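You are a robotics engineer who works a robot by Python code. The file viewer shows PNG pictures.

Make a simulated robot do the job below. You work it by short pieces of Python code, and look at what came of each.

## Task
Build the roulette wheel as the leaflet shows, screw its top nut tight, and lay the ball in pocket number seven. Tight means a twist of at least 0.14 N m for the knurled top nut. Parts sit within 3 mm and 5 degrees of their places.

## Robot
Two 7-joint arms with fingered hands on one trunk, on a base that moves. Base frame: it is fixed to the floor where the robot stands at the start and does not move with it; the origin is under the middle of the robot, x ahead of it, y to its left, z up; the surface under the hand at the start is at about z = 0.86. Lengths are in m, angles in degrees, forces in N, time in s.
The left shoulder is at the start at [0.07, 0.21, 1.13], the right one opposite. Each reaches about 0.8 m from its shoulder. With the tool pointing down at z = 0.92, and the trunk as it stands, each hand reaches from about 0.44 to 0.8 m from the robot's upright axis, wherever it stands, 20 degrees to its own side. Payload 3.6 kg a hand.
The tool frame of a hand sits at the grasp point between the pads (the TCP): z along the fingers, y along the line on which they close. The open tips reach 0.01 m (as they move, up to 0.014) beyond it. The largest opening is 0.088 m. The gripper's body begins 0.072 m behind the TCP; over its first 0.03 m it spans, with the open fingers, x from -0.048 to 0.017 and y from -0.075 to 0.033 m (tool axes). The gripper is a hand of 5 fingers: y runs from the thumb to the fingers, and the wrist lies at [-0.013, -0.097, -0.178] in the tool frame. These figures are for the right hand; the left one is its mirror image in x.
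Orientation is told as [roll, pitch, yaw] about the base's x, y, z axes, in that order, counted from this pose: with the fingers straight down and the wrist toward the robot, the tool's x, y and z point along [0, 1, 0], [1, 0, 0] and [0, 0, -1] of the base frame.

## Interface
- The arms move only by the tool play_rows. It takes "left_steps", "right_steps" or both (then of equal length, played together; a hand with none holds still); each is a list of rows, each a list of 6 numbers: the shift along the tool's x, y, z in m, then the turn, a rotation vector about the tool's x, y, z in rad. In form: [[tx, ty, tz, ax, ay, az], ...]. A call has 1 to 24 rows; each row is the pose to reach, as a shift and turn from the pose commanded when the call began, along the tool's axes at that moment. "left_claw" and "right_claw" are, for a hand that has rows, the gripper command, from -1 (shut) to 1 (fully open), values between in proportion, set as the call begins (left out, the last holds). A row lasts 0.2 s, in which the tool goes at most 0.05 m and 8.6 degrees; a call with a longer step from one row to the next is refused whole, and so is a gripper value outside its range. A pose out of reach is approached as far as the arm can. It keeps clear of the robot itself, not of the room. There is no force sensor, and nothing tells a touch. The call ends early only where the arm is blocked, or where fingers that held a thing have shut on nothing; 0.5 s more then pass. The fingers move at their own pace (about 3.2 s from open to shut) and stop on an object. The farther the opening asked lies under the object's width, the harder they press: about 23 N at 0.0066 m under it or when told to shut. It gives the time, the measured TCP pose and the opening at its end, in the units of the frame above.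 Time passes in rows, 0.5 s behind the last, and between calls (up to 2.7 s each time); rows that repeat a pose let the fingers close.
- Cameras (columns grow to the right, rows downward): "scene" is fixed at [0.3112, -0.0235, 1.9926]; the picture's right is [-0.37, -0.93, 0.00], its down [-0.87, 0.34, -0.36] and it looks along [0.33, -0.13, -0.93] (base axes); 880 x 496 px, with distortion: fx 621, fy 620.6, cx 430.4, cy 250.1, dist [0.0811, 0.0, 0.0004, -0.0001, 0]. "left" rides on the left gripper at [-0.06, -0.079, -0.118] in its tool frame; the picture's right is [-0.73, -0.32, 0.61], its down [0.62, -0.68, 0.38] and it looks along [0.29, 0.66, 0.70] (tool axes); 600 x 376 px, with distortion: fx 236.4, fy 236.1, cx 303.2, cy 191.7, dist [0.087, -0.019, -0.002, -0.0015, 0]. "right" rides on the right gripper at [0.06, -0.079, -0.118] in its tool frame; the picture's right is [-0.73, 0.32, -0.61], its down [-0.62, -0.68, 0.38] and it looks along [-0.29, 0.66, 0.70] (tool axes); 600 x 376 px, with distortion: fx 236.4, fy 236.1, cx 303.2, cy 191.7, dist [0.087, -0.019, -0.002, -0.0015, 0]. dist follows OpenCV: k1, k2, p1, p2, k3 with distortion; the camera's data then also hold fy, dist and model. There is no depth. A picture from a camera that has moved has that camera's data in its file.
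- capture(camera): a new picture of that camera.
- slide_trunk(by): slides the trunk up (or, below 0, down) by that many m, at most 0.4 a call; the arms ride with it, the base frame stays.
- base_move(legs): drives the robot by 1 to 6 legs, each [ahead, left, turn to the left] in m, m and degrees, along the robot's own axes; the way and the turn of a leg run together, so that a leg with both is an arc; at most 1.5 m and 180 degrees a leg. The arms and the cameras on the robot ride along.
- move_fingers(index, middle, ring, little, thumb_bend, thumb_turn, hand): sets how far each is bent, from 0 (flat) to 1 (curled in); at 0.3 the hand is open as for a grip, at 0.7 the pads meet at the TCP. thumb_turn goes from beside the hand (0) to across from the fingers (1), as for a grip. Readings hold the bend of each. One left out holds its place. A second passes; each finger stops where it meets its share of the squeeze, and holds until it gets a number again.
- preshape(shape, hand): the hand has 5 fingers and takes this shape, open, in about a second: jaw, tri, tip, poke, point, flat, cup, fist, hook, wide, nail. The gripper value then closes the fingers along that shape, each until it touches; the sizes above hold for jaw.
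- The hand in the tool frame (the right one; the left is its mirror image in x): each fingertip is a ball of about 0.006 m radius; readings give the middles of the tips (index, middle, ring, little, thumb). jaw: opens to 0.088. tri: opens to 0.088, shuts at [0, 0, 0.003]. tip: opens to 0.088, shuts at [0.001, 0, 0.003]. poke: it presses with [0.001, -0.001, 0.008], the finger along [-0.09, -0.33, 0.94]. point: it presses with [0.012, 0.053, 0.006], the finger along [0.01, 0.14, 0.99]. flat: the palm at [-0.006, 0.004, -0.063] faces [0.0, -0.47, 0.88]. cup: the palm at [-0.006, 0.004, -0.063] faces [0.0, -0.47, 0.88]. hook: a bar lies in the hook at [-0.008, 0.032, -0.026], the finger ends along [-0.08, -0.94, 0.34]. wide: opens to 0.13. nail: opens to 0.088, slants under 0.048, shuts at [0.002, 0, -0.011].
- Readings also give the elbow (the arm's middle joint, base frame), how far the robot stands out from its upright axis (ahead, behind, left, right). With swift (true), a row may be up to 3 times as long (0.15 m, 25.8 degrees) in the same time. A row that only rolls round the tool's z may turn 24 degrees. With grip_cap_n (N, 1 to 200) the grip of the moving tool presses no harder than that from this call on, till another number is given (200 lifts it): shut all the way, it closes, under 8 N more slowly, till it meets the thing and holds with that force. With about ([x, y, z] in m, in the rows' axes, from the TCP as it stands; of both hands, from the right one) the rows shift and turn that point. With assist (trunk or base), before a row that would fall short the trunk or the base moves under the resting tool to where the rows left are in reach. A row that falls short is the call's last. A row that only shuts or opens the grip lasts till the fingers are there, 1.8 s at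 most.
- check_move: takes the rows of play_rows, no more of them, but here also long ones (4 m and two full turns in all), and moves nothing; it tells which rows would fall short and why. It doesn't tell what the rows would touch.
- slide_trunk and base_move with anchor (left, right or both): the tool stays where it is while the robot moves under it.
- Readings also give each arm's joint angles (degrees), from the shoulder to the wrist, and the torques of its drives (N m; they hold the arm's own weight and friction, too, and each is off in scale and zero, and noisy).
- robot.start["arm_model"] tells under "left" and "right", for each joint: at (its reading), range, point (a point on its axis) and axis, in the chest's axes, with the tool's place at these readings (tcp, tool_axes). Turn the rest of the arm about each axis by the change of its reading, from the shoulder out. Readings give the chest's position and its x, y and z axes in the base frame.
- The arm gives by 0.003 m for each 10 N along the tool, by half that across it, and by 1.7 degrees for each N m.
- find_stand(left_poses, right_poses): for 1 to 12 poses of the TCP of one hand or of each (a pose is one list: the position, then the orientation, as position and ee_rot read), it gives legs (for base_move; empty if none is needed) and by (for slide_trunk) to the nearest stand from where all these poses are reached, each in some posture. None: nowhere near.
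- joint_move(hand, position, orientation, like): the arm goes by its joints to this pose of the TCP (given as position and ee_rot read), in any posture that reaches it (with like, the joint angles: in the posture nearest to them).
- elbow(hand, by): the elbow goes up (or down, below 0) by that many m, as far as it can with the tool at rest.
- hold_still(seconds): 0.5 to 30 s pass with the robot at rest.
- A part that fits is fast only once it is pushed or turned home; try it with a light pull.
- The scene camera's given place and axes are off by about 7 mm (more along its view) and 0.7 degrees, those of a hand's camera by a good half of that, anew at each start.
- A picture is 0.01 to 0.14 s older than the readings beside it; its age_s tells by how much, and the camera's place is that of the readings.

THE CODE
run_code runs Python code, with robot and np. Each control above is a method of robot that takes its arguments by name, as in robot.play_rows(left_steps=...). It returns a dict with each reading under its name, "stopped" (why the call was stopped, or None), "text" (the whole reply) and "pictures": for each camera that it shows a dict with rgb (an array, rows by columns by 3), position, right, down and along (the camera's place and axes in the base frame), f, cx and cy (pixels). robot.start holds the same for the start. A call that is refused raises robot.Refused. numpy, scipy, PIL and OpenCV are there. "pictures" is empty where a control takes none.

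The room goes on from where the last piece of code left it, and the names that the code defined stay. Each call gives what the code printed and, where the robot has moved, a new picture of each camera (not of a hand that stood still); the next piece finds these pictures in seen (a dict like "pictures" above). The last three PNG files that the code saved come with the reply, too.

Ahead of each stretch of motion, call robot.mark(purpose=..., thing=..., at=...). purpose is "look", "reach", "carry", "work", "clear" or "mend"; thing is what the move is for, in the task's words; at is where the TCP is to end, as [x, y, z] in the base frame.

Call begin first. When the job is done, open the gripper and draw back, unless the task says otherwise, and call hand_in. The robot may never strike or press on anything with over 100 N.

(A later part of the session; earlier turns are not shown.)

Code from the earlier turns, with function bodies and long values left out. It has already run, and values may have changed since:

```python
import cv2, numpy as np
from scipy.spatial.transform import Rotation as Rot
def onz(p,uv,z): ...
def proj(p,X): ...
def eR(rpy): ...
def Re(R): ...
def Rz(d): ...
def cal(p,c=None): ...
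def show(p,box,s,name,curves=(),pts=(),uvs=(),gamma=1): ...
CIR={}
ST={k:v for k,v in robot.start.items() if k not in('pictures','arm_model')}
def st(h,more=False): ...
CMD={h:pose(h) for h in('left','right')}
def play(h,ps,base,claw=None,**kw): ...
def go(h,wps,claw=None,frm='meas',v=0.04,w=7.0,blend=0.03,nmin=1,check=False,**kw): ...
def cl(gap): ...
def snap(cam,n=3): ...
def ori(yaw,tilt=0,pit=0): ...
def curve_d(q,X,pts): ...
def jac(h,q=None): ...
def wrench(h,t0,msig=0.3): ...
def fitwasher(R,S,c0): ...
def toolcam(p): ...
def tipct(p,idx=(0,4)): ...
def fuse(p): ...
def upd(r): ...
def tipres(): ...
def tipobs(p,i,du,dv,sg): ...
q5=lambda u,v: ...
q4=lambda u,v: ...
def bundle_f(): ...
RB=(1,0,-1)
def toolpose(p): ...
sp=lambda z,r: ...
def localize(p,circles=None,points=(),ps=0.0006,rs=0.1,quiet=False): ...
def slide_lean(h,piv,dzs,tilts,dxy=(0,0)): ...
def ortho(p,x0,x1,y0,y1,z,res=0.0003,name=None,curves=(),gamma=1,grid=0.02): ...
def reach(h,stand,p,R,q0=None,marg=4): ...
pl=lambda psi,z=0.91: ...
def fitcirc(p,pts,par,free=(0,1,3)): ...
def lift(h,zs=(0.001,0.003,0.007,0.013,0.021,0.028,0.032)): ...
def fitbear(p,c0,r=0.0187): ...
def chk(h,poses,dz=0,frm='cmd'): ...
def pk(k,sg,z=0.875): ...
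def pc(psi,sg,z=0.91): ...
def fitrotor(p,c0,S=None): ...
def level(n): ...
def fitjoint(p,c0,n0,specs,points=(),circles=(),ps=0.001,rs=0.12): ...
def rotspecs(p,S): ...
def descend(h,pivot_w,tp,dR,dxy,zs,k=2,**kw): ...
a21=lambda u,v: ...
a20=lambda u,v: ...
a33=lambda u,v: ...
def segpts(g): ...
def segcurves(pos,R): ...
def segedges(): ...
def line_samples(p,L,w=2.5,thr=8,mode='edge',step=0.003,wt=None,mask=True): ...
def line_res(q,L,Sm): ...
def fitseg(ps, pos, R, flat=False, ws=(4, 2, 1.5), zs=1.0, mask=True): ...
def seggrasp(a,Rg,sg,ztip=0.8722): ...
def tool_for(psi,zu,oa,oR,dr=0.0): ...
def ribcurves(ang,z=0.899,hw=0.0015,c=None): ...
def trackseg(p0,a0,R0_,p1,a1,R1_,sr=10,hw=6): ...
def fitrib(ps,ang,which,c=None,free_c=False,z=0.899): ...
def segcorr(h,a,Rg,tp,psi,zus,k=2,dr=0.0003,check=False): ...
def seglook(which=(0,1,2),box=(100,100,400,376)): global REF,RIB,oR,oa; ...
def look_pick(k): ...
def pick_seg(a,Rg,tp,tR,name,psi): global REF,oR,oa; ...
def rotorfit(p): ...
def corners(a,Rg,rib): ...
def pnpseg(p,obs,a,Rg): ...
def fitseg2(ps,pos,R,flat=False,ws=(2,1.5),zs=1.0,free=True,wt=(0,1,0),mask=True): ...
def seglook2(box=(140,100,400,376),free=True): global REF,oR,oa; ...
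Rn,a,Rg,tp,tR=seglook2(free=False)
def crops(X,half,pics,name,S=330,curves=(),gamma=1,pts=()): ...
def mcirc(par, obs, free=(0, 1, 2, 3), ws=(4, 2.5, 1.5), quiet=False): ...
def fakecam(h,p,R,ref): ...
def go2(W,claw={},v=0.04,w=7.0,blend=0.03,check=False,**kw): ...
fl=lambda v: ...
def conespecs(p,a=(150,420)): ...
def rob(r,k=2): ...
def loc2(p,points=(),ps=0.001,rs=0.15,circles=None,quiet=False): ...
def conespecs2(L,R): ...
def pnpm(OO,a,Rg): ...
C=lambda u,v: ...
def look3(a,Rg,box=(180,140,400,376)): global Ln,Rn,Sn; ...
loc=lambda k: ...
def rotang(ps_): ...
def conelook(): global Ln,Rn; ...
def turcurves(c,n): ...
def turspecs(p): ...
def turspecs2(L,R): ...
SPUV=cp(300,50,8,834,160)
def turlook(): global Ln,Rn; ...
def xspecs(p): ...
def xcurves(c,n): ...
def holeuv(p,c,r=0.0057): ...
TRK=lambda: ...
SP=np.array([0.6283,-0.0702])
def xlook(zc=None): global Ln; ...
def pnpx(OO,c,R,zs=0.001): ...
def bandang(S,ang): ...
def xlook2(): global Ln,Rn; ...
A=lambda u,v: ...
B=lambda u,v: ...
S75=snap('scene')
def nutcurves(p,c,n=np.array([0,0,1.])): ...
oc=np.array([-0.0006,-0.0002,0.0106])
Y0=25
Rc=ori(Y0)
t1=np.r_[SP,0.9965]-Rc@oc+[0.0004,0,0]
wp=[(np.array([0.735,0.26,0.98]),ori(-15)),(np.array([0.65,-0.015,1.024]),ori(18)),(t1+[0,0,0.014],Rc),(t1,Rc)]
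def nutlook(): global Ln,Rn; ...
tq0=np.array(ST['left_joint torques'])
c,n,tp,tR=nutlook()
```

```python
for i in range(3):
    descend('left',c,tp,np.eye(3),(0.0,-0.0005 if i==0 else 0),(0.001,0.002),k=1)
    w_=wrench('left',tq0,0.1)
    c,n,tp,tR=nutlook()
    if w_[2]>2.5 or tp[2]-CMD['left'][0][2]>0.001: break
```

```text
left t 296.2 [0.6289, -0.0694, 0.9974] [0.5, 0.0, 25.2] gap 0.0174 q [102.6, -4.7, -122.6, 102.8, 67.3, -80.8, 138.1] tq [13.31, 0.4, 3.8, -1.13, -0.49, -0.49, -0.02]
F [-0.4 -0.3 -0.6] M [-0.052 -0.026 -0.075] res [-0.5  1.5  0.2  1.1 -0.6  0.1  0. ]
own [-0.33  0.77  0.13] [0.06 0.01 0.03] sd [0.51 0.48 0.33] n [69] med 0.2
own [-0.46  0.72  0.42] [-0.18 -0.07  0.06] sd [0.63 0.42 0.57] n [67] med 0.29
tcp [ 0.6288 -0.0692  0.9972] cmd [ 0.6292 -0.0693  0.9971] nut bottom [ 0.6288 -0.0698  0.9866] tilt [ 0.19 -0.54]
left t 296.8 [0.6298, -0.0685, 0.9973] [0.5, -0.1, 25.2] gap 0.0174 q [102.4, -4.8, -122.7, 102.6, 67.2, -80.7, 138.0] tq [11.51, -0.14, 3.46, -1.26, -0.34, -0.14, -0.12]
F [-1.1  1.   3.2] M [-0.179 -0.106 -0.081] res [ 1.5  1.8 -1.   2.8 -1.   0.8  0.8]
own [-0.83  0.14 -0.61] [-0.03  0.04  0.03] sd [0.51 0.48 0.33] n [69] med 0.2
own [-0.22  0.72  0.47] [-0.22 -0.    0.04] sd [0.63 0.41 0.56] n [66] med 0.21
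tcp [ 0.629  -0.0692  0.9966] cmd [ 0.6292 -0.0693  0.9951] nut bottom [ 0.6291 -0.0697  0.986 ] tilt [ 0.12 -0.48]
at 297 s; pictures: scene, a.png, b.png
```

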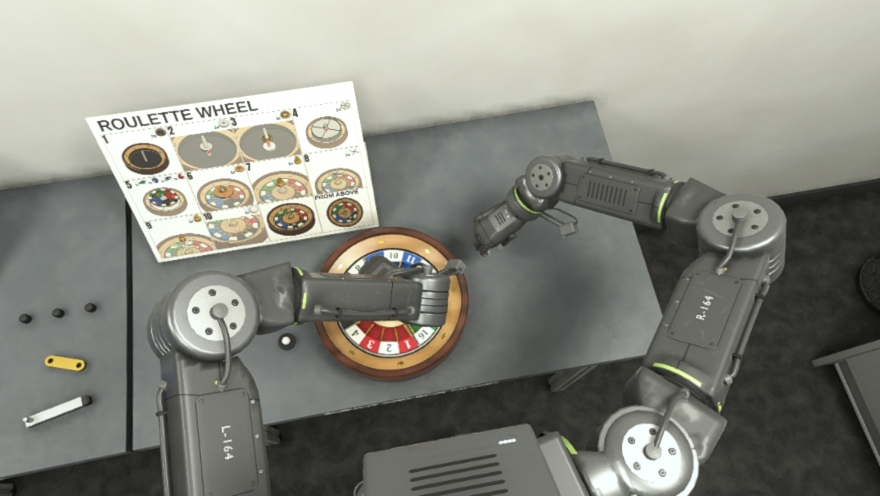

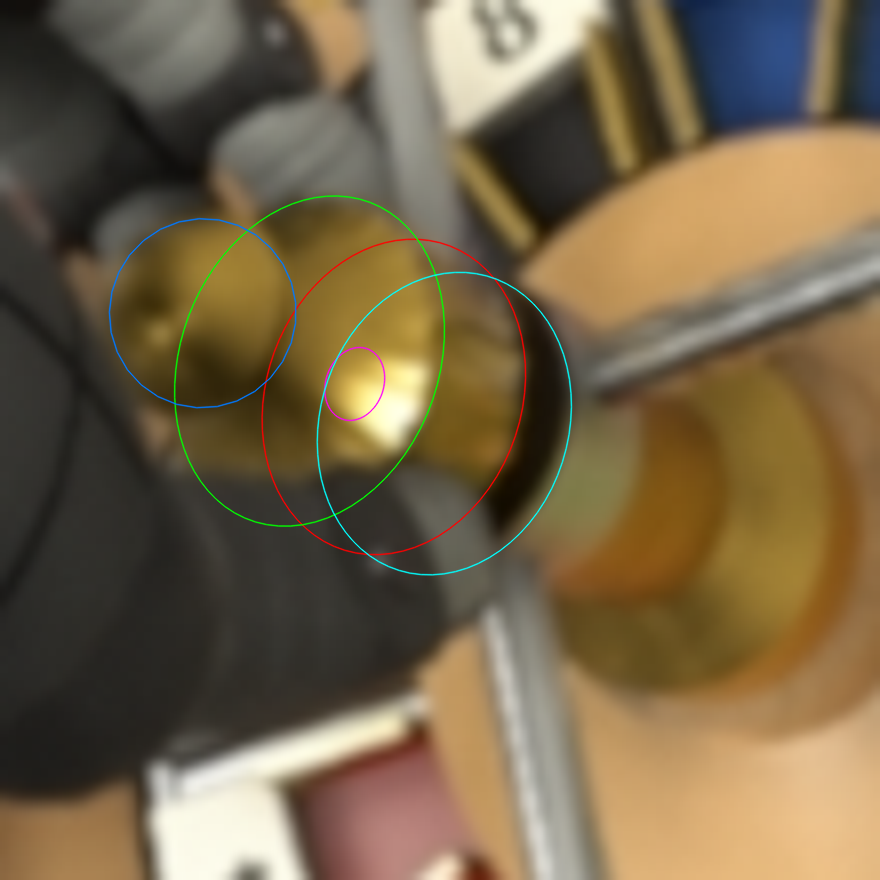

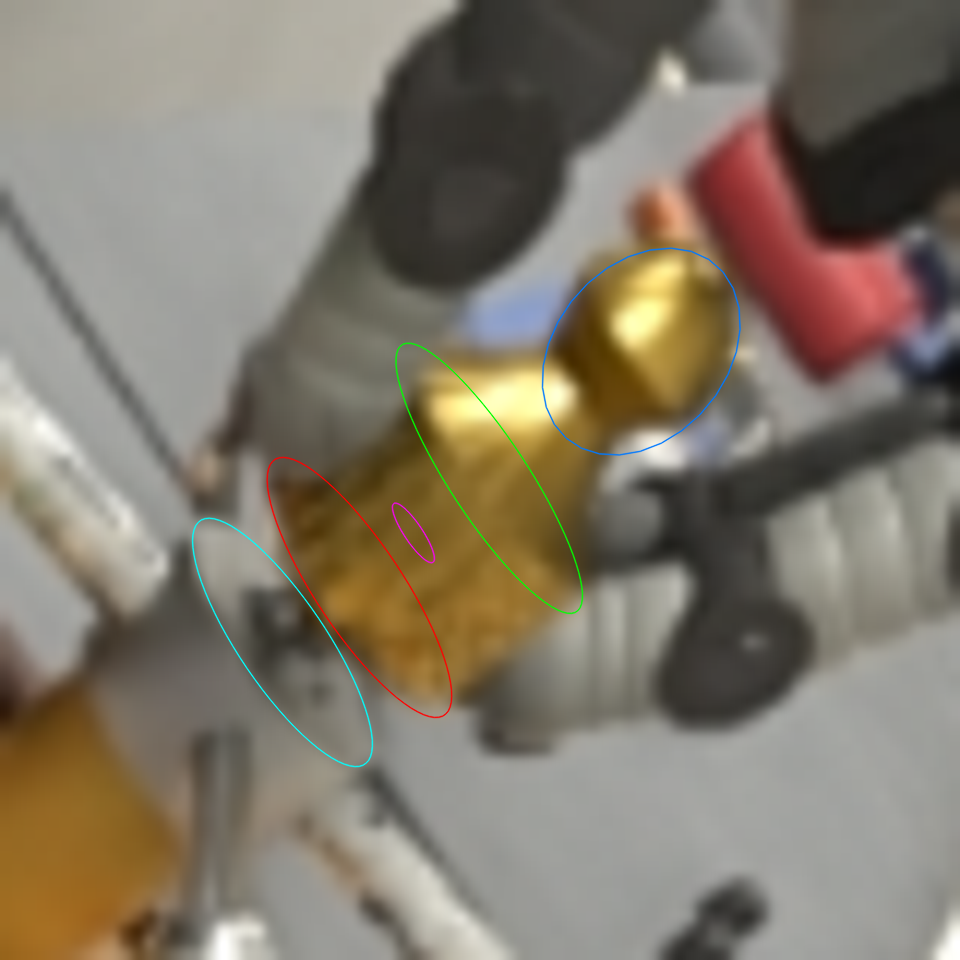

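```python
Rm=Rot.from_euler('xyz',[0.45,0.0,25.1],degrees=True).as_matrix()@eR([0,0,0]);print(Re(Rm))
CMD['left']=(CMD['left'][0]-[0.0003,0,0],Rm)
AX=np.array([0.6286,-0.0701]);OCN=np.array([-0.0005,-0.0004,0])
def yawof(h): 
    y=CMD[h][1][:,1];a=np.degrees(np.arctan2(y[1],y[0]));return a-360 if a>120 else a
def twist(y1,z1,w=8.3,claw=None,ramp=2.0,hold=0,**kw):
    p,R=CMD['left'];y0=yawof('left');T=abs(y1-y0)/w;rp=min(ramp,max(T,0.5));N=int(np.ceil(T+rp))
    tt=np.linspace(0,N,2000);vel=np.minimum(1,np.minimum(tt,N-tt)/rp+1e-6);u=np.cumsum(vel);u/=u[-1];us=np.interp(np.arange(1,N+1),tt,u)
    P=lambda y,z:np.r_[AX,z]-ori(y)@OCN
    e=p-P(y0,p[2]);rv=Rot.from_matrix(R@ori(y0).T).as_rotvec();ps=[(p,R)]*hold
    for s in us:
        y=y0+(y1-y0)*s;k=max(0,1-4*s);ps.append((P(y,p[2]+(z1-p[2])*s)+e*k,Rot.from_rotvec(rv*k).as_matrix()@ori(y)))
    r=play('left',ps,CMD['left'],claw,**kw);st('left');return r
robot.mark(purpose="work", thing="knurled top nut", at=fl(np.r_[AX,0.990]))
R80=Rn;L80=Ln
twist(-155,CMD['left'][0][2]-0.0007)
c,n,tp,tR=nutlook();Sn=snap('scene')
mcirc(CIR['track2']['par'],[(Sn,1,dict(n=120,thr=12,wt=RB))],free=(0,1),ws=(2,));mcirc(CIR['track2']['par'],[(S75,1,dict(n=120,thr=12,wt=RB))],free=(0,1),ws=(2,))
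```

```text
[ 0.45  0.   25.1 ]
left t 302.0 [0.6286, -0.071, 0.9965] [0.1, 0.0, -154.9] gap 0.0176 q [93.9, 1.8, -120.8, 66.9, -34.0, 72.0, 69.7] tq [14.28, -0.02, 1.78, -0.66, -0.25, 0.84, -0.01]
own [-0.72 -0.23  0.42] [-0.    0.01 -0.02] sd [0.51 0.48 0.36] n [65] med 0.1
own [0.16 0.41 0.67] [-0.24 -0.04 -0.01] sd [0.63 0.43 0.56] n [72] med 0.3
tcp [ 0.6275 -0.0715  0.9963] cmd [ 0.6284 -0.0707  0.9944] nut bottom [ 0.6274 -0.0709  0.9857] tilt [-0.02  0.08]
[ 0.6287 -0.0704  0.9018  0.1027] [(105, 0.09)]
[ 0.6285 -0.0704  0.9018  0.1027] [(112, 0.09)]
at 302 s; pictures: scene, left, a.png, b.png
```

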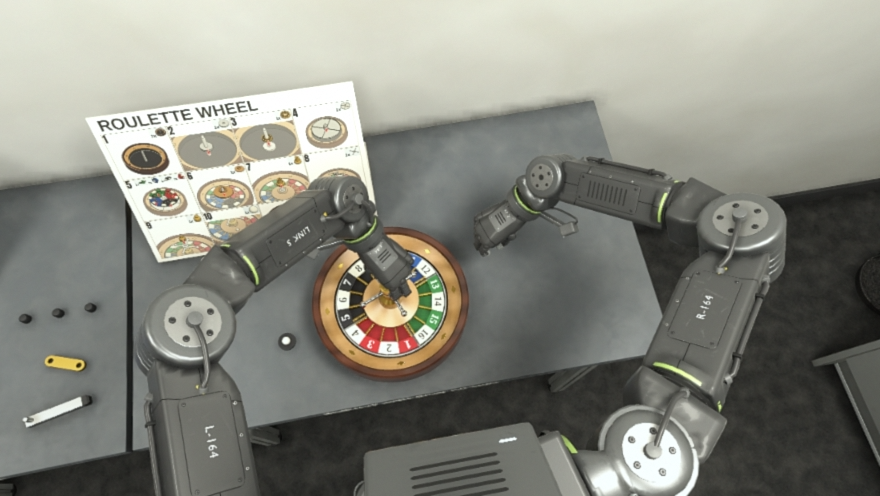

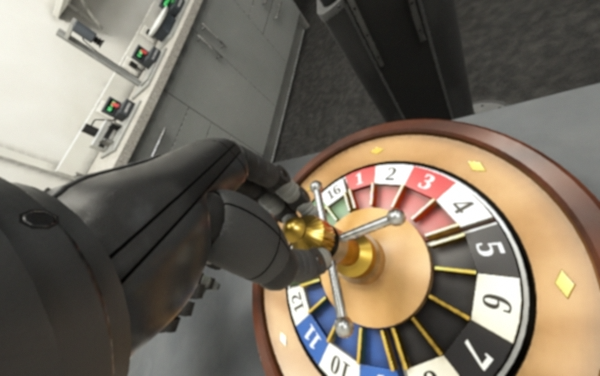

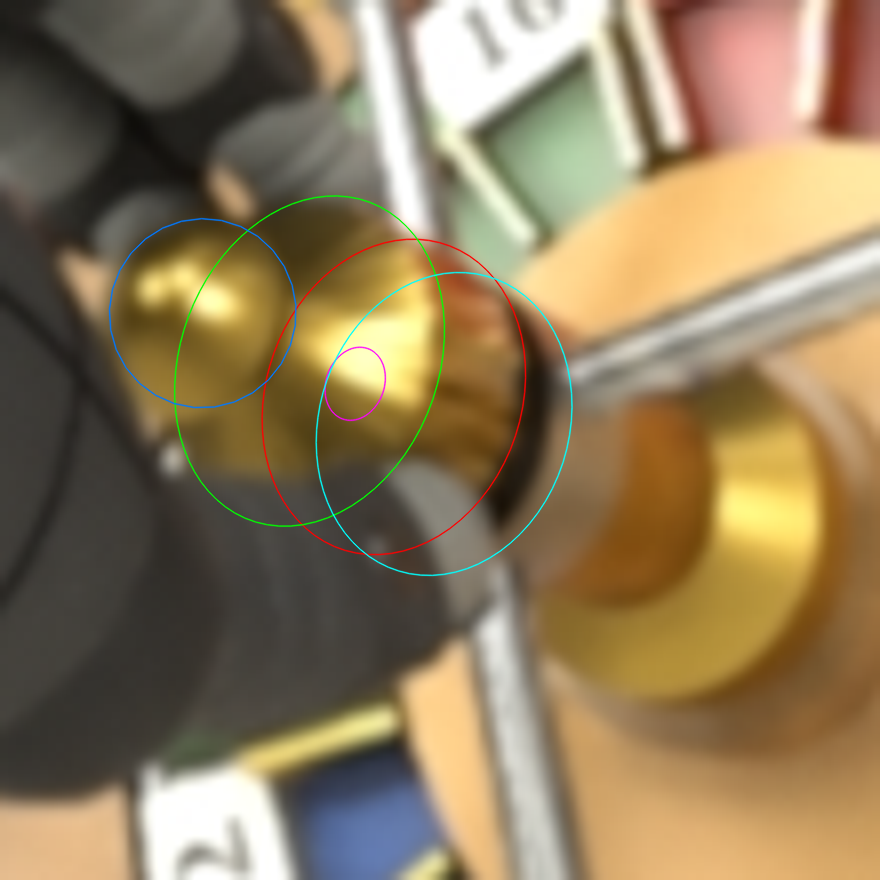

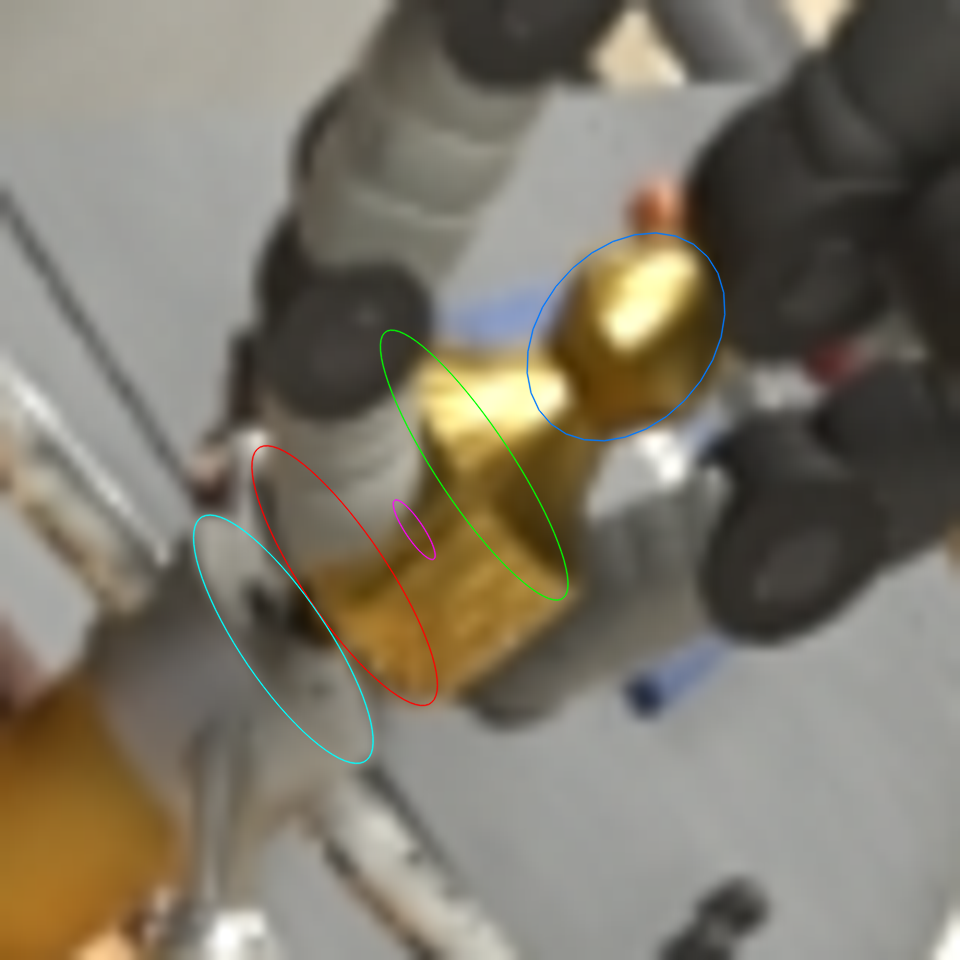

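```python
R81=Rn
def roll(y1,dz=0.0,w=10,claw=None,hold=0,ramp=2.0,dxy=(0,0),**kw):
    p,R=CMD['left'];y0=yawof('left');T=abs(y1-y0)/w;rp=min(ramp,max(T,0.5));N=int(np.ceil(T+rp-1e-6))
    tt=np.linspace(0,N,2000);vel=np.minimum(1,np.minimum(tt,N-tt)/rp+1e-6);u=np.cumsum(vel);u/=u[-1];us=np.interp(np.arange(1,N+1),tt,u)
    ps=[(p,R)]*hold
    for i,s in enumerate(us):
        ps.append((p+np.r_[dxy,dz*(1 if i==N-1 else 0.5)],ori(y0+(y1-y0)*s)))
    r=play('left',ps,CMD['left'],claw,**kw);st('left');return r
def shiftpx(p0,p1,box):
    x0,y0,x1,y1=box;g=lambda p:cv2.resize(p['rgb'].astype(np.float32),None,fx=4,fy=4,interpolation=cv2.INTER_CUBIC)
    a,b=g(p0),g(p1);m=cv2.matchTemplate(b[4*y0-40:4*y1+40,4*x0-40:4*x1+40],a[4*y0:4*y1,4*x0:4*x1],cv2.TM_CCOEFF_NORMED);j,i=np.unravel_index(m.argmax(),m.shape)
    q=lambda l,c,r:(l-r)/(2*(l-2*c+r))
    return np.array([i-40+q(*m[j,i-1:i+2]),j-40+q(*m[j-1:j+2,i])])/4,float(m.max())
def nutdz(p0,p1,z0):
    u=proj(cal(p0),np.r_[SP,z0+0.022]);d=(proj(cal(p0),np.r_[SP,z0+0.023])-u);u=np.round(u).astype(int)
    s,sc=shiftpx(p0,p1,(u[0]-7,u[1]-7,u[0]+7,u[1]+7));b,sb=shiftpx(p0,p1,(240,30,275,110))
    dz=(s-b)@d/(d@d);print('nut dz mm',round(float(dz),2),'side',round(float((s-b)@[-d[1],d[0]]/(d@d)),2),'score',round(sc,2),'bowl px',np.round(b,2));return dz/1000
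roll(25,w=15,claw=cl(0.038),hold=2,dxy=AX-CMD['left'][0][:2])
c,n,tp,tR=nutlook();R82=Rn;nutdz(R80,R82,0.9862)
roll(-155,dz=-0.0005,w=10,claw=-1,hold=4)
c,n,tp,tR=nutlook();R83=Rn;nutdz(R81,R83,0.9856)
```

```text
left t 306.9 [0.6276, -0.071, 0.9956] [-0.4, -0.2, 24.8] gap 0.0374 q [101.3, -4.3, -122.1, 103.0, 65.3, -81.4, 138.7] tq [12.67, 0.02, 3.49, -1.16, -0.53, -0.34, -0.05]
own [ 0.18  0.4  -0.59] [ 0.02 -0.03  0.  ] sd [0.51 0.48 0.33] n [65] med 0.18
own [0.18 0.47 0.41] [-0.21 -0.06 -0.01] sd [0.63 0.42 0.57] n [66] med 0.3
tcp [ 0.628  -0.0707  0.9943] cmd [ 0.6286 -0.0701  0.9944] nut bottom [ 0.6281 -0.0713  0.9837] tilt [-0.38  0.23]
nut dz mm -0.51 side 0.02 score 0.98 bowl px [-0.15 -0.41]
left t 313.3 [0.628, -0.0689, 0.9952] [0.2, -0.3, -155.0] gap 0.0178 q [95.3, 0.8, -124.0, 66.7, -30.2, 71.0, 67.4] tq [15.33, -1.21, 3.53, -1.54, 0.22, -0.22, -0.12]
own [-0.03 -0.43 -0.47] [ 0.02 -0.08  0.01] sd [0.5  0.48 0.38] n [62] med 0.11
own [-0.11  0.03  0.94] [-0.22  0.01  0.01] sd [0.63 0.42 0.56] n [72] med 0.3
tcp [ 0.6275 -0.0692  0.9943] cmd [ 0.6286 -0.0701  0.9939] nut bottom [ 0.6274 -0.0686  0.9837] tilt [0.12 0.34]
nut dz mm -0.44 side 0.12 score 0.98 bowl px [-0.4   0.25]
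at 313 s; pictures: scene, a.png, b.png
```

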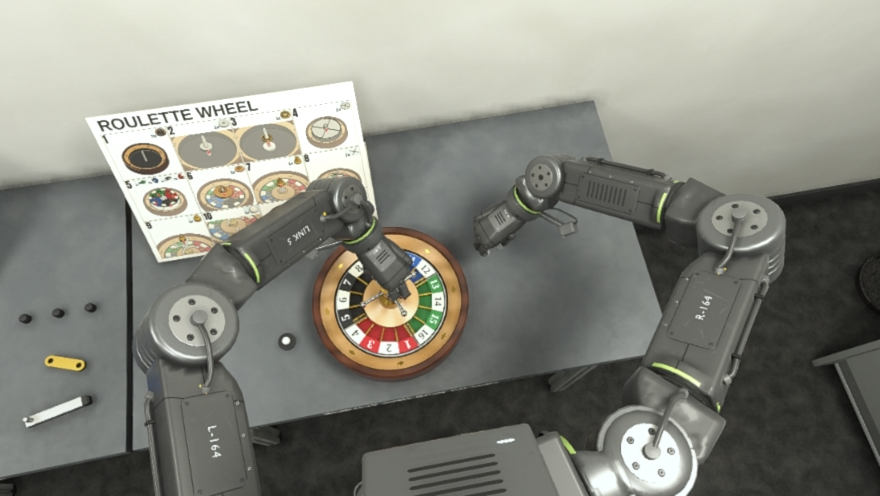

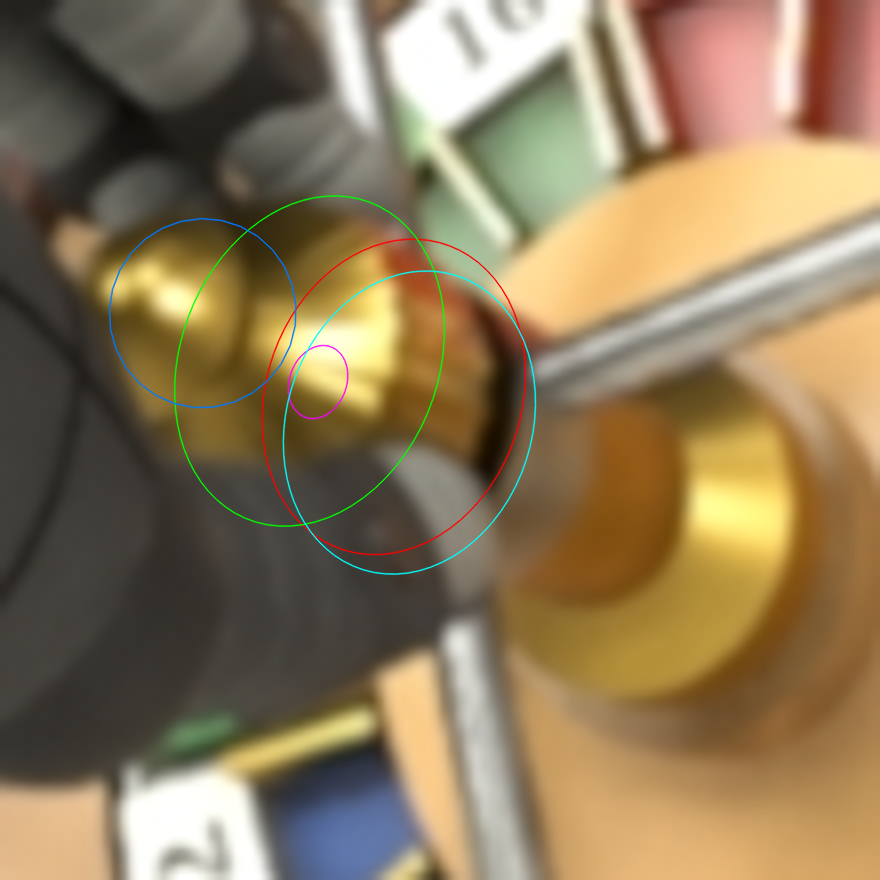

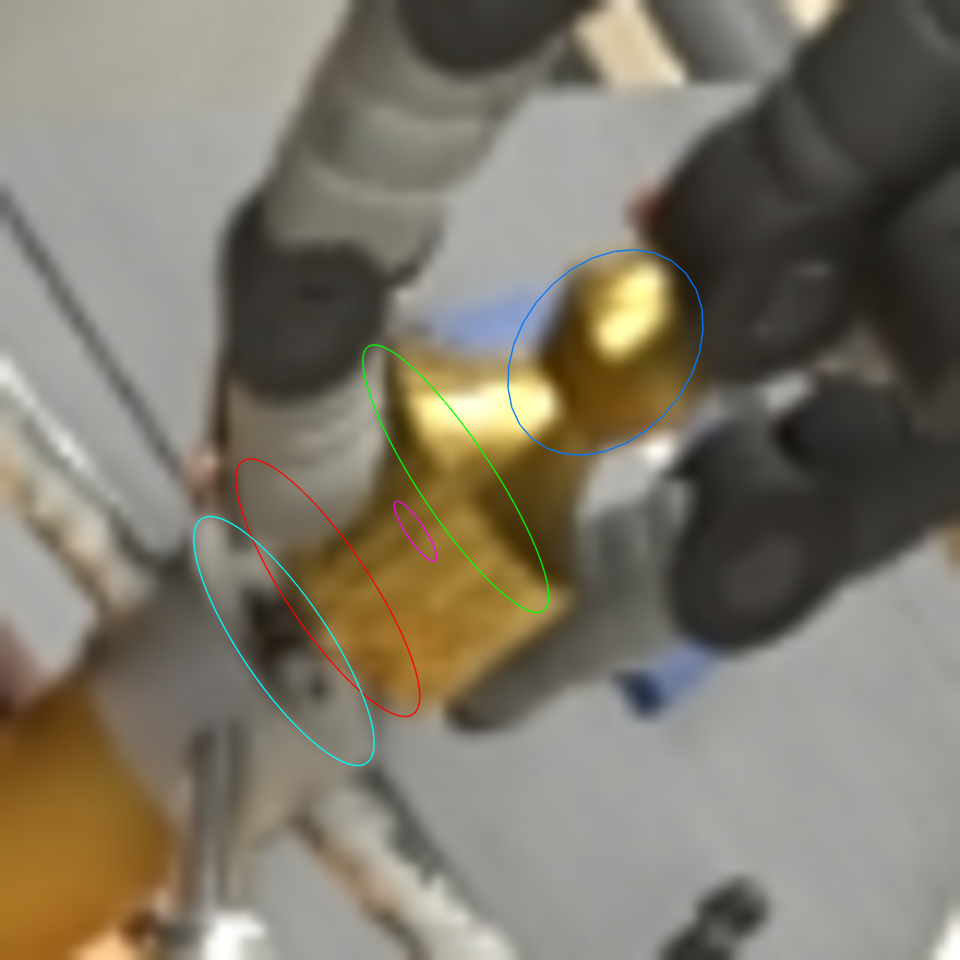

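```python
def bowlpose(S,S0=None):
    S0=S0 or S75;A_=[];B_=[]
    for k in range(1,9):
        X=np.r_[SP,0.9075]+Rz(78.2-45*(k-1))@[0.1147,0,0];u=proj(cal(S0),X);ui=np.round(u).astype(int)
        try: s,sc=shiftpx(S0,S,(ui[0]-5,ui[1]-5,ui[0]+6,ui[1]+6))
        except Exception: continue
        if sc>0.9: A_.append(X[:2]-SP);B_.append(onz(cal(S),u+s,0.9075)[:2]-X[:2])
    A_=np.array(A_);B_=np.array(B_);M=np.r_[np.c_[np.ones(len(A_)),np.zeros(len(A_)),-A_[:,1]],np.c_[np.zeros(len(A_)),np.ones(len(A_)),A_[:,0]]]
    x=np.linalg.lstsq(M,np.r_[B_[:,0],B_[:,1]],rcond=None)[0];print('bowl mm',np.round(x[:2]*1000,2),'deg',round(float(np.degrees(x[2])),2),'n',len(A_));return x
bowlpose(snap('scene'))
ZN=0.9851;RA=[R80,R82];RE=[R81,R83];NS=2;TQE=[]
def stroke():
    global ZN,NS
    zt=ZN+0.0096
    roll(25,w=15,claw=cl(0.038),hold=2,dz=zt-CMD['left'][0][2])
    RA.append(fuse(snap('right')));nutdz(RA[0],RA[-1],0.9862)
    roll(-155,dz=-0.0006,w=10,claw=-1,hold=4);NS+=1;TQE.append(ST['left_joint torques'])
    RE.append(fuse(snap('right')));dz=nutdz(RE[-2],RE[-1],ZN);ZN+=dz;b=bowlpose(snap('scene'));print('stroke',NS,'ZN',round(ZN,4))
    return dz,b
for i in range(4):
    dz,b=stroke()
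    if dz>-0.0003 or np.hypot(*b[:2])>0.0015 or abs(b[2])>0.01: break
oc=np.array([0,0,0.0096]);c,n,tp,tR=nutlook()
```

```text
bowl mm [-0.04  0.09] deg 0.03 n 5
left t 318.1 [0.6262, -0.0703, 0.996] [-0.2, 0.0, 25.0] gap 0.0363 q [101.4, -4.2, -122.0, 103.4, 65.7, -81.6, 138.8] tq [12.37, 0.15, 4.05, -1.1, -0.41, -0.34, -0.05]
nut dz mm -1.09 side 0.03 score 0.98 bowl px [-0.04 -0.31]
left t 324.5 [0.6297, -0.0696, 0.9949] [0.3, 0.2, -155.2] gap 0.0201 q [95.7, 0.5, -124.6, 66.6, -29.9, 70.8, 67.0] tq [16.12, -1.11, 4.5, -2.16, 0.52, -0.2, -0.16]
nut dz mm -0.6 side 0.04 score 0.98 bowl px [0.02 0.02]
bowl mm [-0.06  0.09] deg 0.03 n 5
stroke 3 ZN 0.9845
left t 329.1 [0.6273, -0.0702, 0.9955] [0.1, 0.0, 25.1] gap 0.0367 q [101.2, -4.2, -121.8, 103.0, 65.7, -81.8, 138.3] tq [12.22, 0.14, 4.15, -0.97, -0.44, -0.35, -0.04]
nut dz mm -1.64 side 0.09 score 0.97 bowl px [-0.09 -0.35]
left t 335.4 [0.6284, -0.0701, 0.9942] [0.2, -0.1, -155.0] gap 0.0168 q [95.5, 0.5, -124.5, 66.6, -29.8, 70.7, 67.1] tq [15.86, 0.07, 3.43, -3.0, -0.06, 0.03, -0.18]
nut dz mm -0.65 side 0.0 score 0.99 bowl px [0.18 0.  ]
bowl mm [-0.05  0.09] deg 0.03 n 5
stroke 4 ZN 0.9839
left t 340.4 [0.6287, -0.07, 0.9934] [0.0, 0.1, 24.9] gap 0.0383 q [101.2, -4.1, -122.1, 103.0, 65.6, -81.4, 138.4] tq [12.82, -0.17, 3.96, -1.1, -0.43, -0.35, -0.12]
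nut dz mm -2.36 side 0.09 score 0.98 bowl px [-0.14 -0.29]
left t 346.7 [0.628, -0.0706, 0.9931] [0.2, -0.3, -155.1] gap 0.0162 q [95.2, 0.7, -124.2, 66.6, -30.2, 70.9, 67.1] tq [13.45, -0.25, 2.5, -0.98, -0.11, 0.79, 0.01]
nut dz mm -0.56 side -0.03 score 0.99 bowl px [-0.04 -0.74]
bowl mm [-0.05  0.09] deg 0.04 n 5
stroke 5 ZN 0.9833
left t 351.5 [0.627, -0.0714, 0.993] [-0.1, 0.3, 24.8] gap 0.0382 q [101.1, -4.1, -122.1, 103.0, 65.5, -81.1, 138.3] tq [13.24, 0.01, 3.59, -1.18, -0.41, -0.35, -0.04]
nut dz mm -2.96 side 0.04 score 0.97 bowl px [-0.07 -0.44]
left t 358.1 [0.6282, -0.0681, 0.9922] [0.1, -0.2, -155.0] gap 0.0188 q [94.7, 0.8, -123.5, 66.4, -31.1, 71.2, 67.7] tq [14.75, -1.49, 3.97, -1.68, 0.34, -0.07, -0.07]
nut dz mm -0.52 side 0.07 score 0.99 bowl px [-0.27  0.7 ]
bowl mm [-0.07  0.09] deg 0.04 n 5
stroke 6 ZN 0.9828
own [-0.59 -0.27  0.86] [-0.03 -0.04 -0.02] sd [0.5  0.48 0.38] n [62] med 0.12
own [-0.51  0.76  0.83] [-0.21 -0.01  0.07] sd [0.63 0.42 0.56] n [71] med 0.3
tcp [ 0.6278 -0.0692  0.9928] cmd [ 0.6286 -0.0701  0.9923] nut bottom [ 0.6278 -0.0692  0.9832] tilt [0.15 0.16]
at 358 s; pictures: scene, a.png, b.png
```

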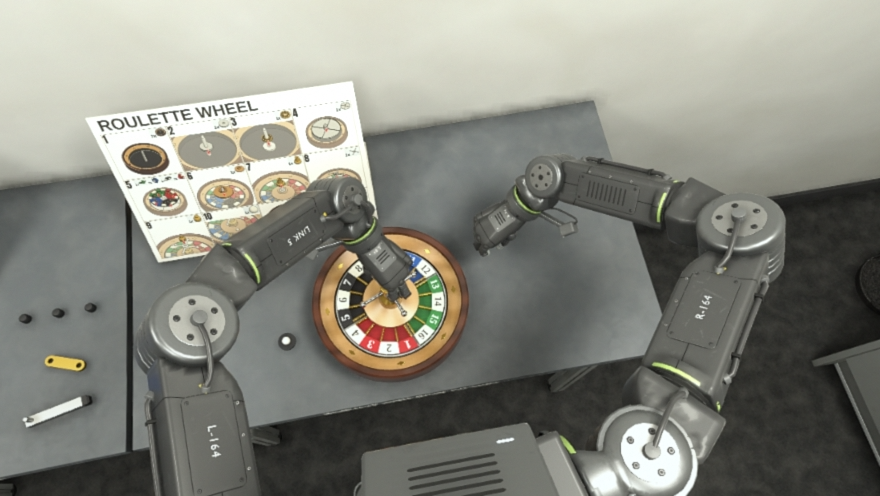

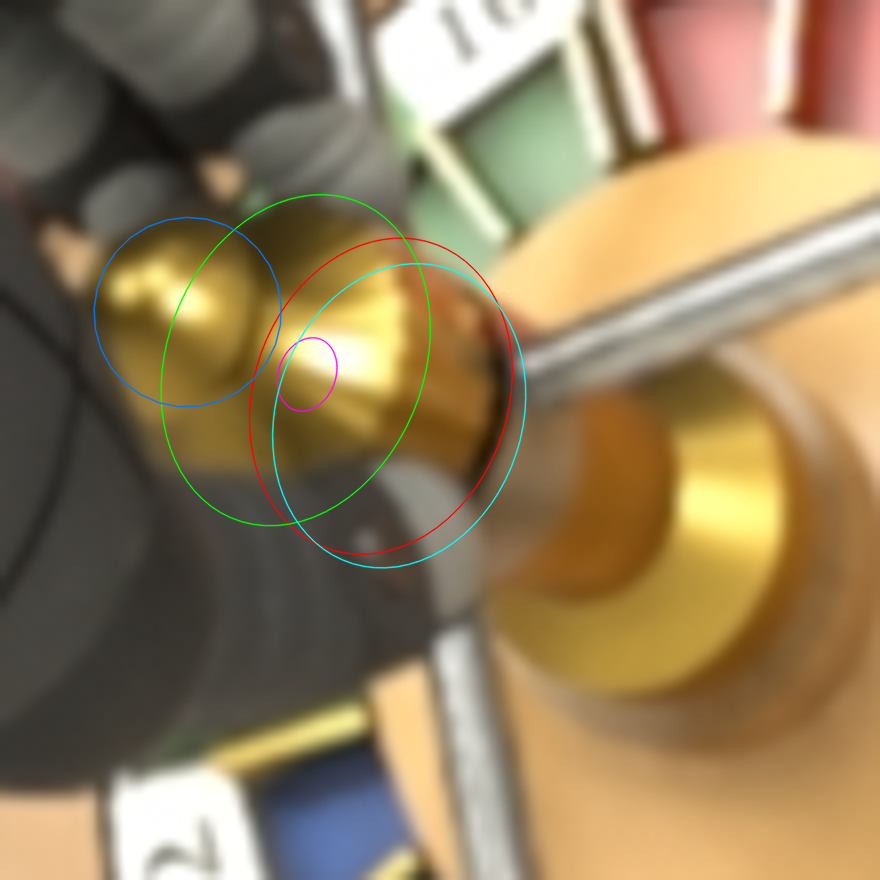

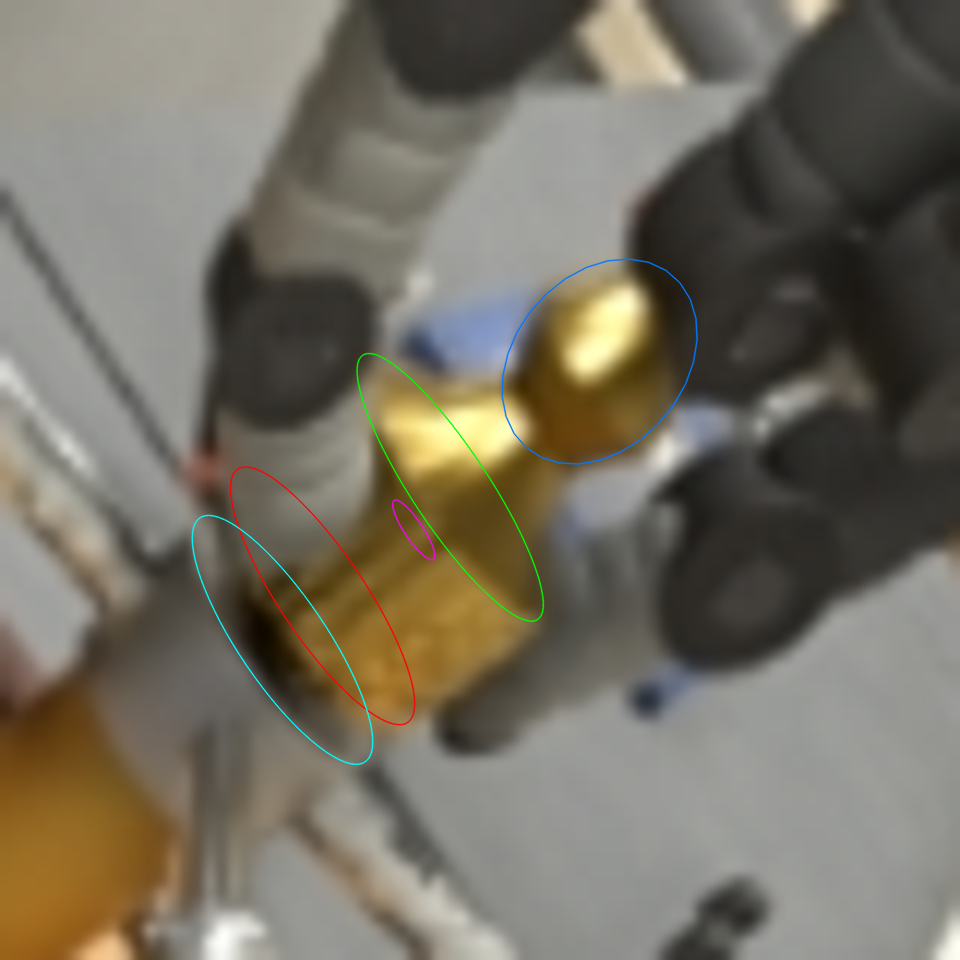

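```python
import inspect
robot.mark(purpose='work',thing='knurled top nut',at=[0.6286,-0.0701,0.989])
for i in range(3):
    dz,b=stroke()
    print(TQE[-1])
    if dz>-0.0004 or abs(b[2])>np.radians(0.6) or np.hypot(*b[:2])>0.001: break
show(RA[-1],(370,25,450,105),12,'a.png',[sp(0.979,0.013)])
show(RE[-1],(370,25,450,105),12,'b.png',[sp(0.979,0.013)])
```

```text
left t 362.9 [0.6277, -0.0712, 0.9917] [-0.3, -0.2, 24.7] gap 0.0378 q [100.8, -4.3, -122.3, 103.0, 65.0, -81.4, 138.7] tq [13.29, -0.06, 3.53, -1.11, -0.43, -0.37, -0.09]
nut dz mm -3.58 side 0.04 score 0.97 bowl px [-0.33 -0.4 ]
left t 369.4 [0.6289, -0.0702, 0.9904] [0.1, 0.2, -155.2] gap 0.0177 q [95.2, 0.6, -124.2, 66.7, -30.8, 70.7, 67.5] tq [14.23, -1.33, 4.1, -0.7, 0.45, 0.11, -0.15]
nut dz mm -0.67 side -0.03 score 0.99 bowl px [ 0.12 -0.27]
bowl mm [-0.06  0.1 ] deg 0.04 n 5
stroke 7 ZN 0.9821
[14.23, -1.33, 4.1, -0.7, 0.45, 0.11, -0.15]
left t 374.3 [0.627, -0.0704, 0.9926] [0.0, 0.2, 24.7] gap 0.0377 q [101.1, -4.3, -122.3, 102.9, 65.5, -81.1, 138.2] tq [12.14, 0.84, 3.77, -0.92, -0.53, -0.21, -0.11]
nut dz mm -4.13 side 0.1 score 0.97 bowl px [-0.3  -0.38]
left t 380.6 [0.6293, -0.0699, 0.9913] [0.3, 0.1, -155.1] gap 0.0177 q [95.1, 0.4, -124.6, 66.5, -30.2, 70.3, 67.0] tq [15.27, -0.57, 3.71, -0.96, 0.32, 0.16, -0.15]
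nut dz mm -0.56 side 0.04 score 0.99 bowl px [-0.2  -0.05]
bowl mm [-0.05  0.1 ] deg 0.05 n 5
stroke 8 ZN 0.9815
[15.27, -0.57, 3.71, -0.96, 0.32, 0.16, -0.15]
left t 385.8 [0.6279, -0.0695, 0.992] [-0.5, 0.0, 25.1] gap 0.0372 q [100.5, -4.0, -121.9, 103.0, 64.7, -81.7, 138.8] tq [13.13, 0.63, 3.94, -0.72, -0.49, -0.21, -0.11]
nut dz mm -4.79 side 0.11 score 0.97 bowl px [-0.2  -0.37]
left t 391.9 [0.6253, -0.0666, 0.991] [0.0, -0.1, -155.3] gap 0.0149 q [94.9, 0.9, -123.7, 67.0, -31.1, 71.0, 67.6] tq [17.72, -0.86, 6.01, -5.05, -0.09, -1.68, -0.48]
nut dz mm -0.18 side 0.12 score 0.96 bowl px [0.2  1.48]
bowl mm [-0.04  0.02] deg 0.02 n 5
stroke 9 ZN 0.9814
[17.72, -0.86, 6.01, -5.05, -0.09, -1.68, -0.48]
at 392 s; pictures: scene, left, a.png, b.png
```

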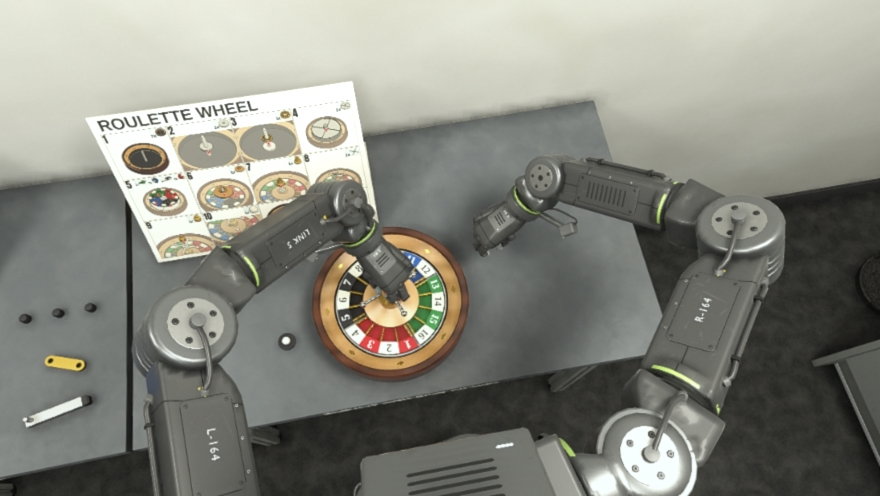

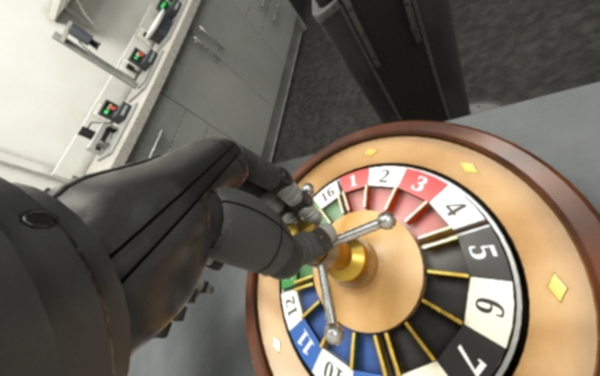

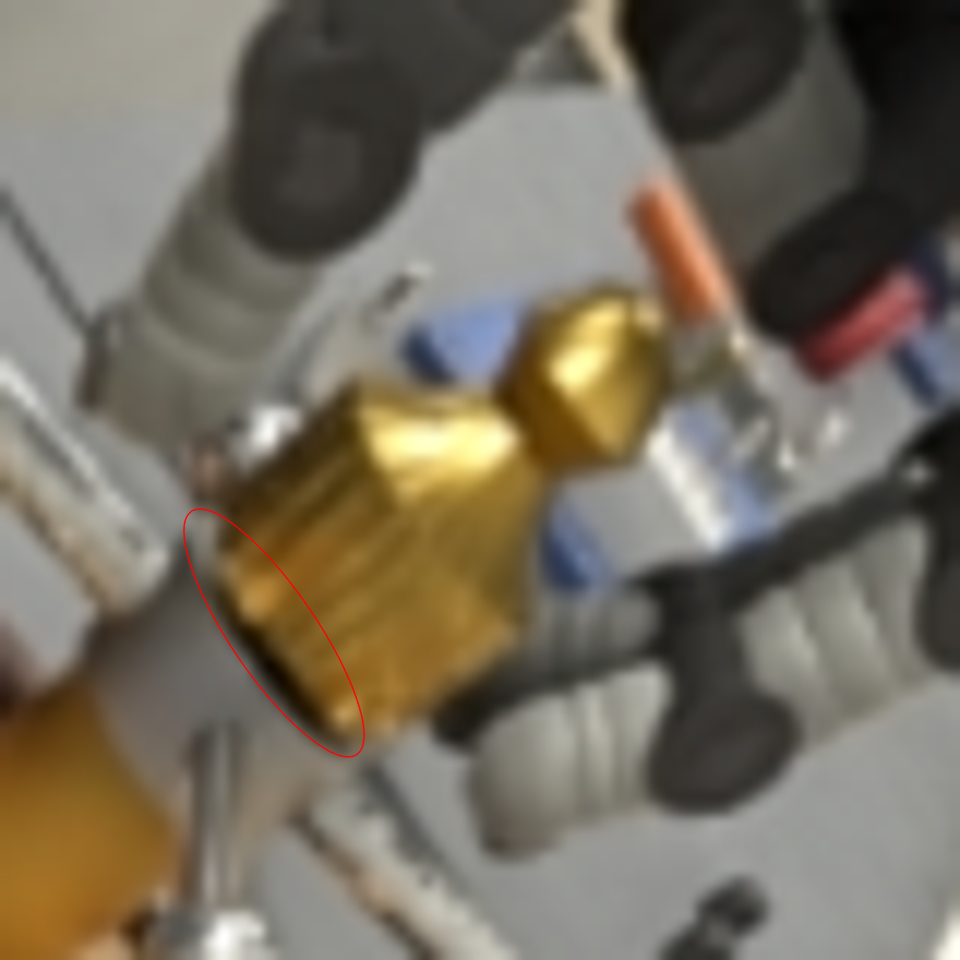

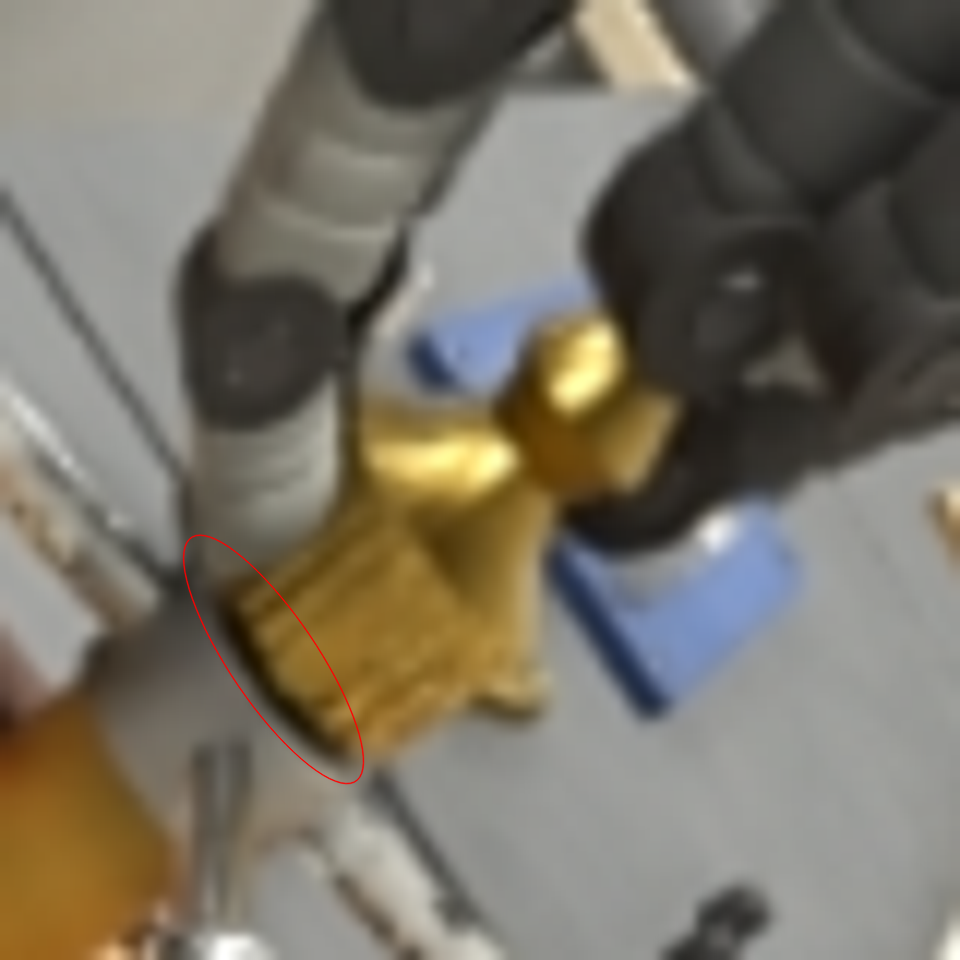

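```python
t0=np.mean(np.array(TQE[-6:-1]),0);print(np.round(np.array(TQE),2))
wrench('left',t0,1.0);wrench('left',t0,0.3)
print(ST['left_fingertips'],ST['left_bend'],ST['stopped'])
print(ST['text'][:1500])
Ln=fuse(snap('left'));tp,tR=loc2(Ln);print(tp)
show(Ln,(260,165,380,295),8,'a.png',[sp(0.981,0.011),sp(0.993,0.011)])
show(RE[-2],(370,25,450,105),12,'b.png',[sp(0.979,0.013)])
Sn=snap('scene');print(bandang(Sn,10.2))
```

```text
[[16.12 -1.11  4.5  -2.16  0.52 -0.2  -0.16]
 [15.86  0.07  3.43 -3.   -0.06  0.03 -0.18]
 [13.45 -0.25  2.5  -0.98 -0.11  0.79  0.01]
 [14.75 -1.49  3.97 -1.68  0.34 -0.07 -0.07]
 [14.23 -1.33  4.1  -0.7   0.45  0.11 -0.15]
 [15.27 -0.57  3.71 -0.96  0.32  0.16 -0.15]
 [17.72 -0.86  6.01 -5.05 -0.09 -1.68 -0.48]]
F [-12.5   8.6  -0.7] M [-0.477 -0.726  0.452] res [ 0.8 -0.3 -0.8  0.2  0.3 -0.2 -0.1]
F [-11.    7.4  -1.3] M [-0.277 -0.377  0.283] res [ 1.3  0.5 -0.9  1.2  0.3 -0.6 -0.1]
[[-0.0069, 0.0099, 0.0014], [0.0073, 0.0136, 0.0033], [0.0209, -0.0044, -0.0539], [0.031, -0.0054, -0.0589], [-0.0112, -0.0075, 0.0004]] [0.68, 0.63, 1.0, 1.0, 0.62, 0.95] None
clock: 391.9
left_position: [0.6253, -0.0666, 0.991]
left_ee_rot: [0.0, -0.1, -155.3]
left_finger_gap: 0.0149
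left_shape: tri
left_bend: [0.68, 0.63, 1.0, 1.0, 0.62, 0.95]
left_fingertips: [[-0.0069, 0.0099, 0.0014], [0.0073, 0.0136, 0.0033], [0.0209, -0.0044, -0.0539], [0.031, -0.0054, -0.0589], [-0.0112, -0.0075, 0.0004]]
left_joint angles: [94.9, 0.9, -123.7, 67.0, -31.1, 71.0, 67.6]
left_joint torques: [17.72, -0.86, 6.01, -5.05, -0.09, -1.68, -0.48]
left_elbow: [0.5601, 0.171, 1.3007]
right_position: [0.6397, -0.273, 0.9359]
right_ee_rot: [0.1, -0.1, 94.7]
right_finger_gap: 0.0106
right_shape: tip
right_bend: [0.63, 0.93, 0.95, 0.96, 0.65, 1.0]
right_fingertips: [[0.0004, 0.012, 0.0039], [-0.007, -0.0028, -0.0399], [-0.0198, -0.0058, -0.0468], [-0.0302, -0.0062, -0.0517], [0.0, -0.0139, 0.0036]]
right_joint angles: [83.8, 59.7, -114.0, 90.4, 129.9, -50.6, -87.7]
right_joint torques: [11.08, 0.76, 5.62, -0.18, 0.44, -0.01, 0.01]
right_elbow: [0.4277, -0.4804, 1.2576]
left joints allow a turn about the tool's z of: [20.0, -230.0]
trunk travel left (down, up): [-0.827, 0.113]
robot x, y, heading: [0.1787, -0.0224, 0.5]
stands out: [0.597, 0.267, 0.276, 0.533]
chest position: [0.1858, -0.0195, 1.2879]
chest axes: [[1.0, 0.0047, -0.0013], [-0.0047, 1.0, 0.0001], [0.0013, -0.0001, 1.0]]
own [-0.64 -0.55  0.66] [-0.05 -0.02 -0.01] sd [0.5  0.47 0.37] n [63] med 0.1
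[ 0.6244 -0.0671  0.9913]
band 10.68 [-0.1 -0.3] 60
10.684256343872015
at 392 s; pictures: a.png, b.png
```

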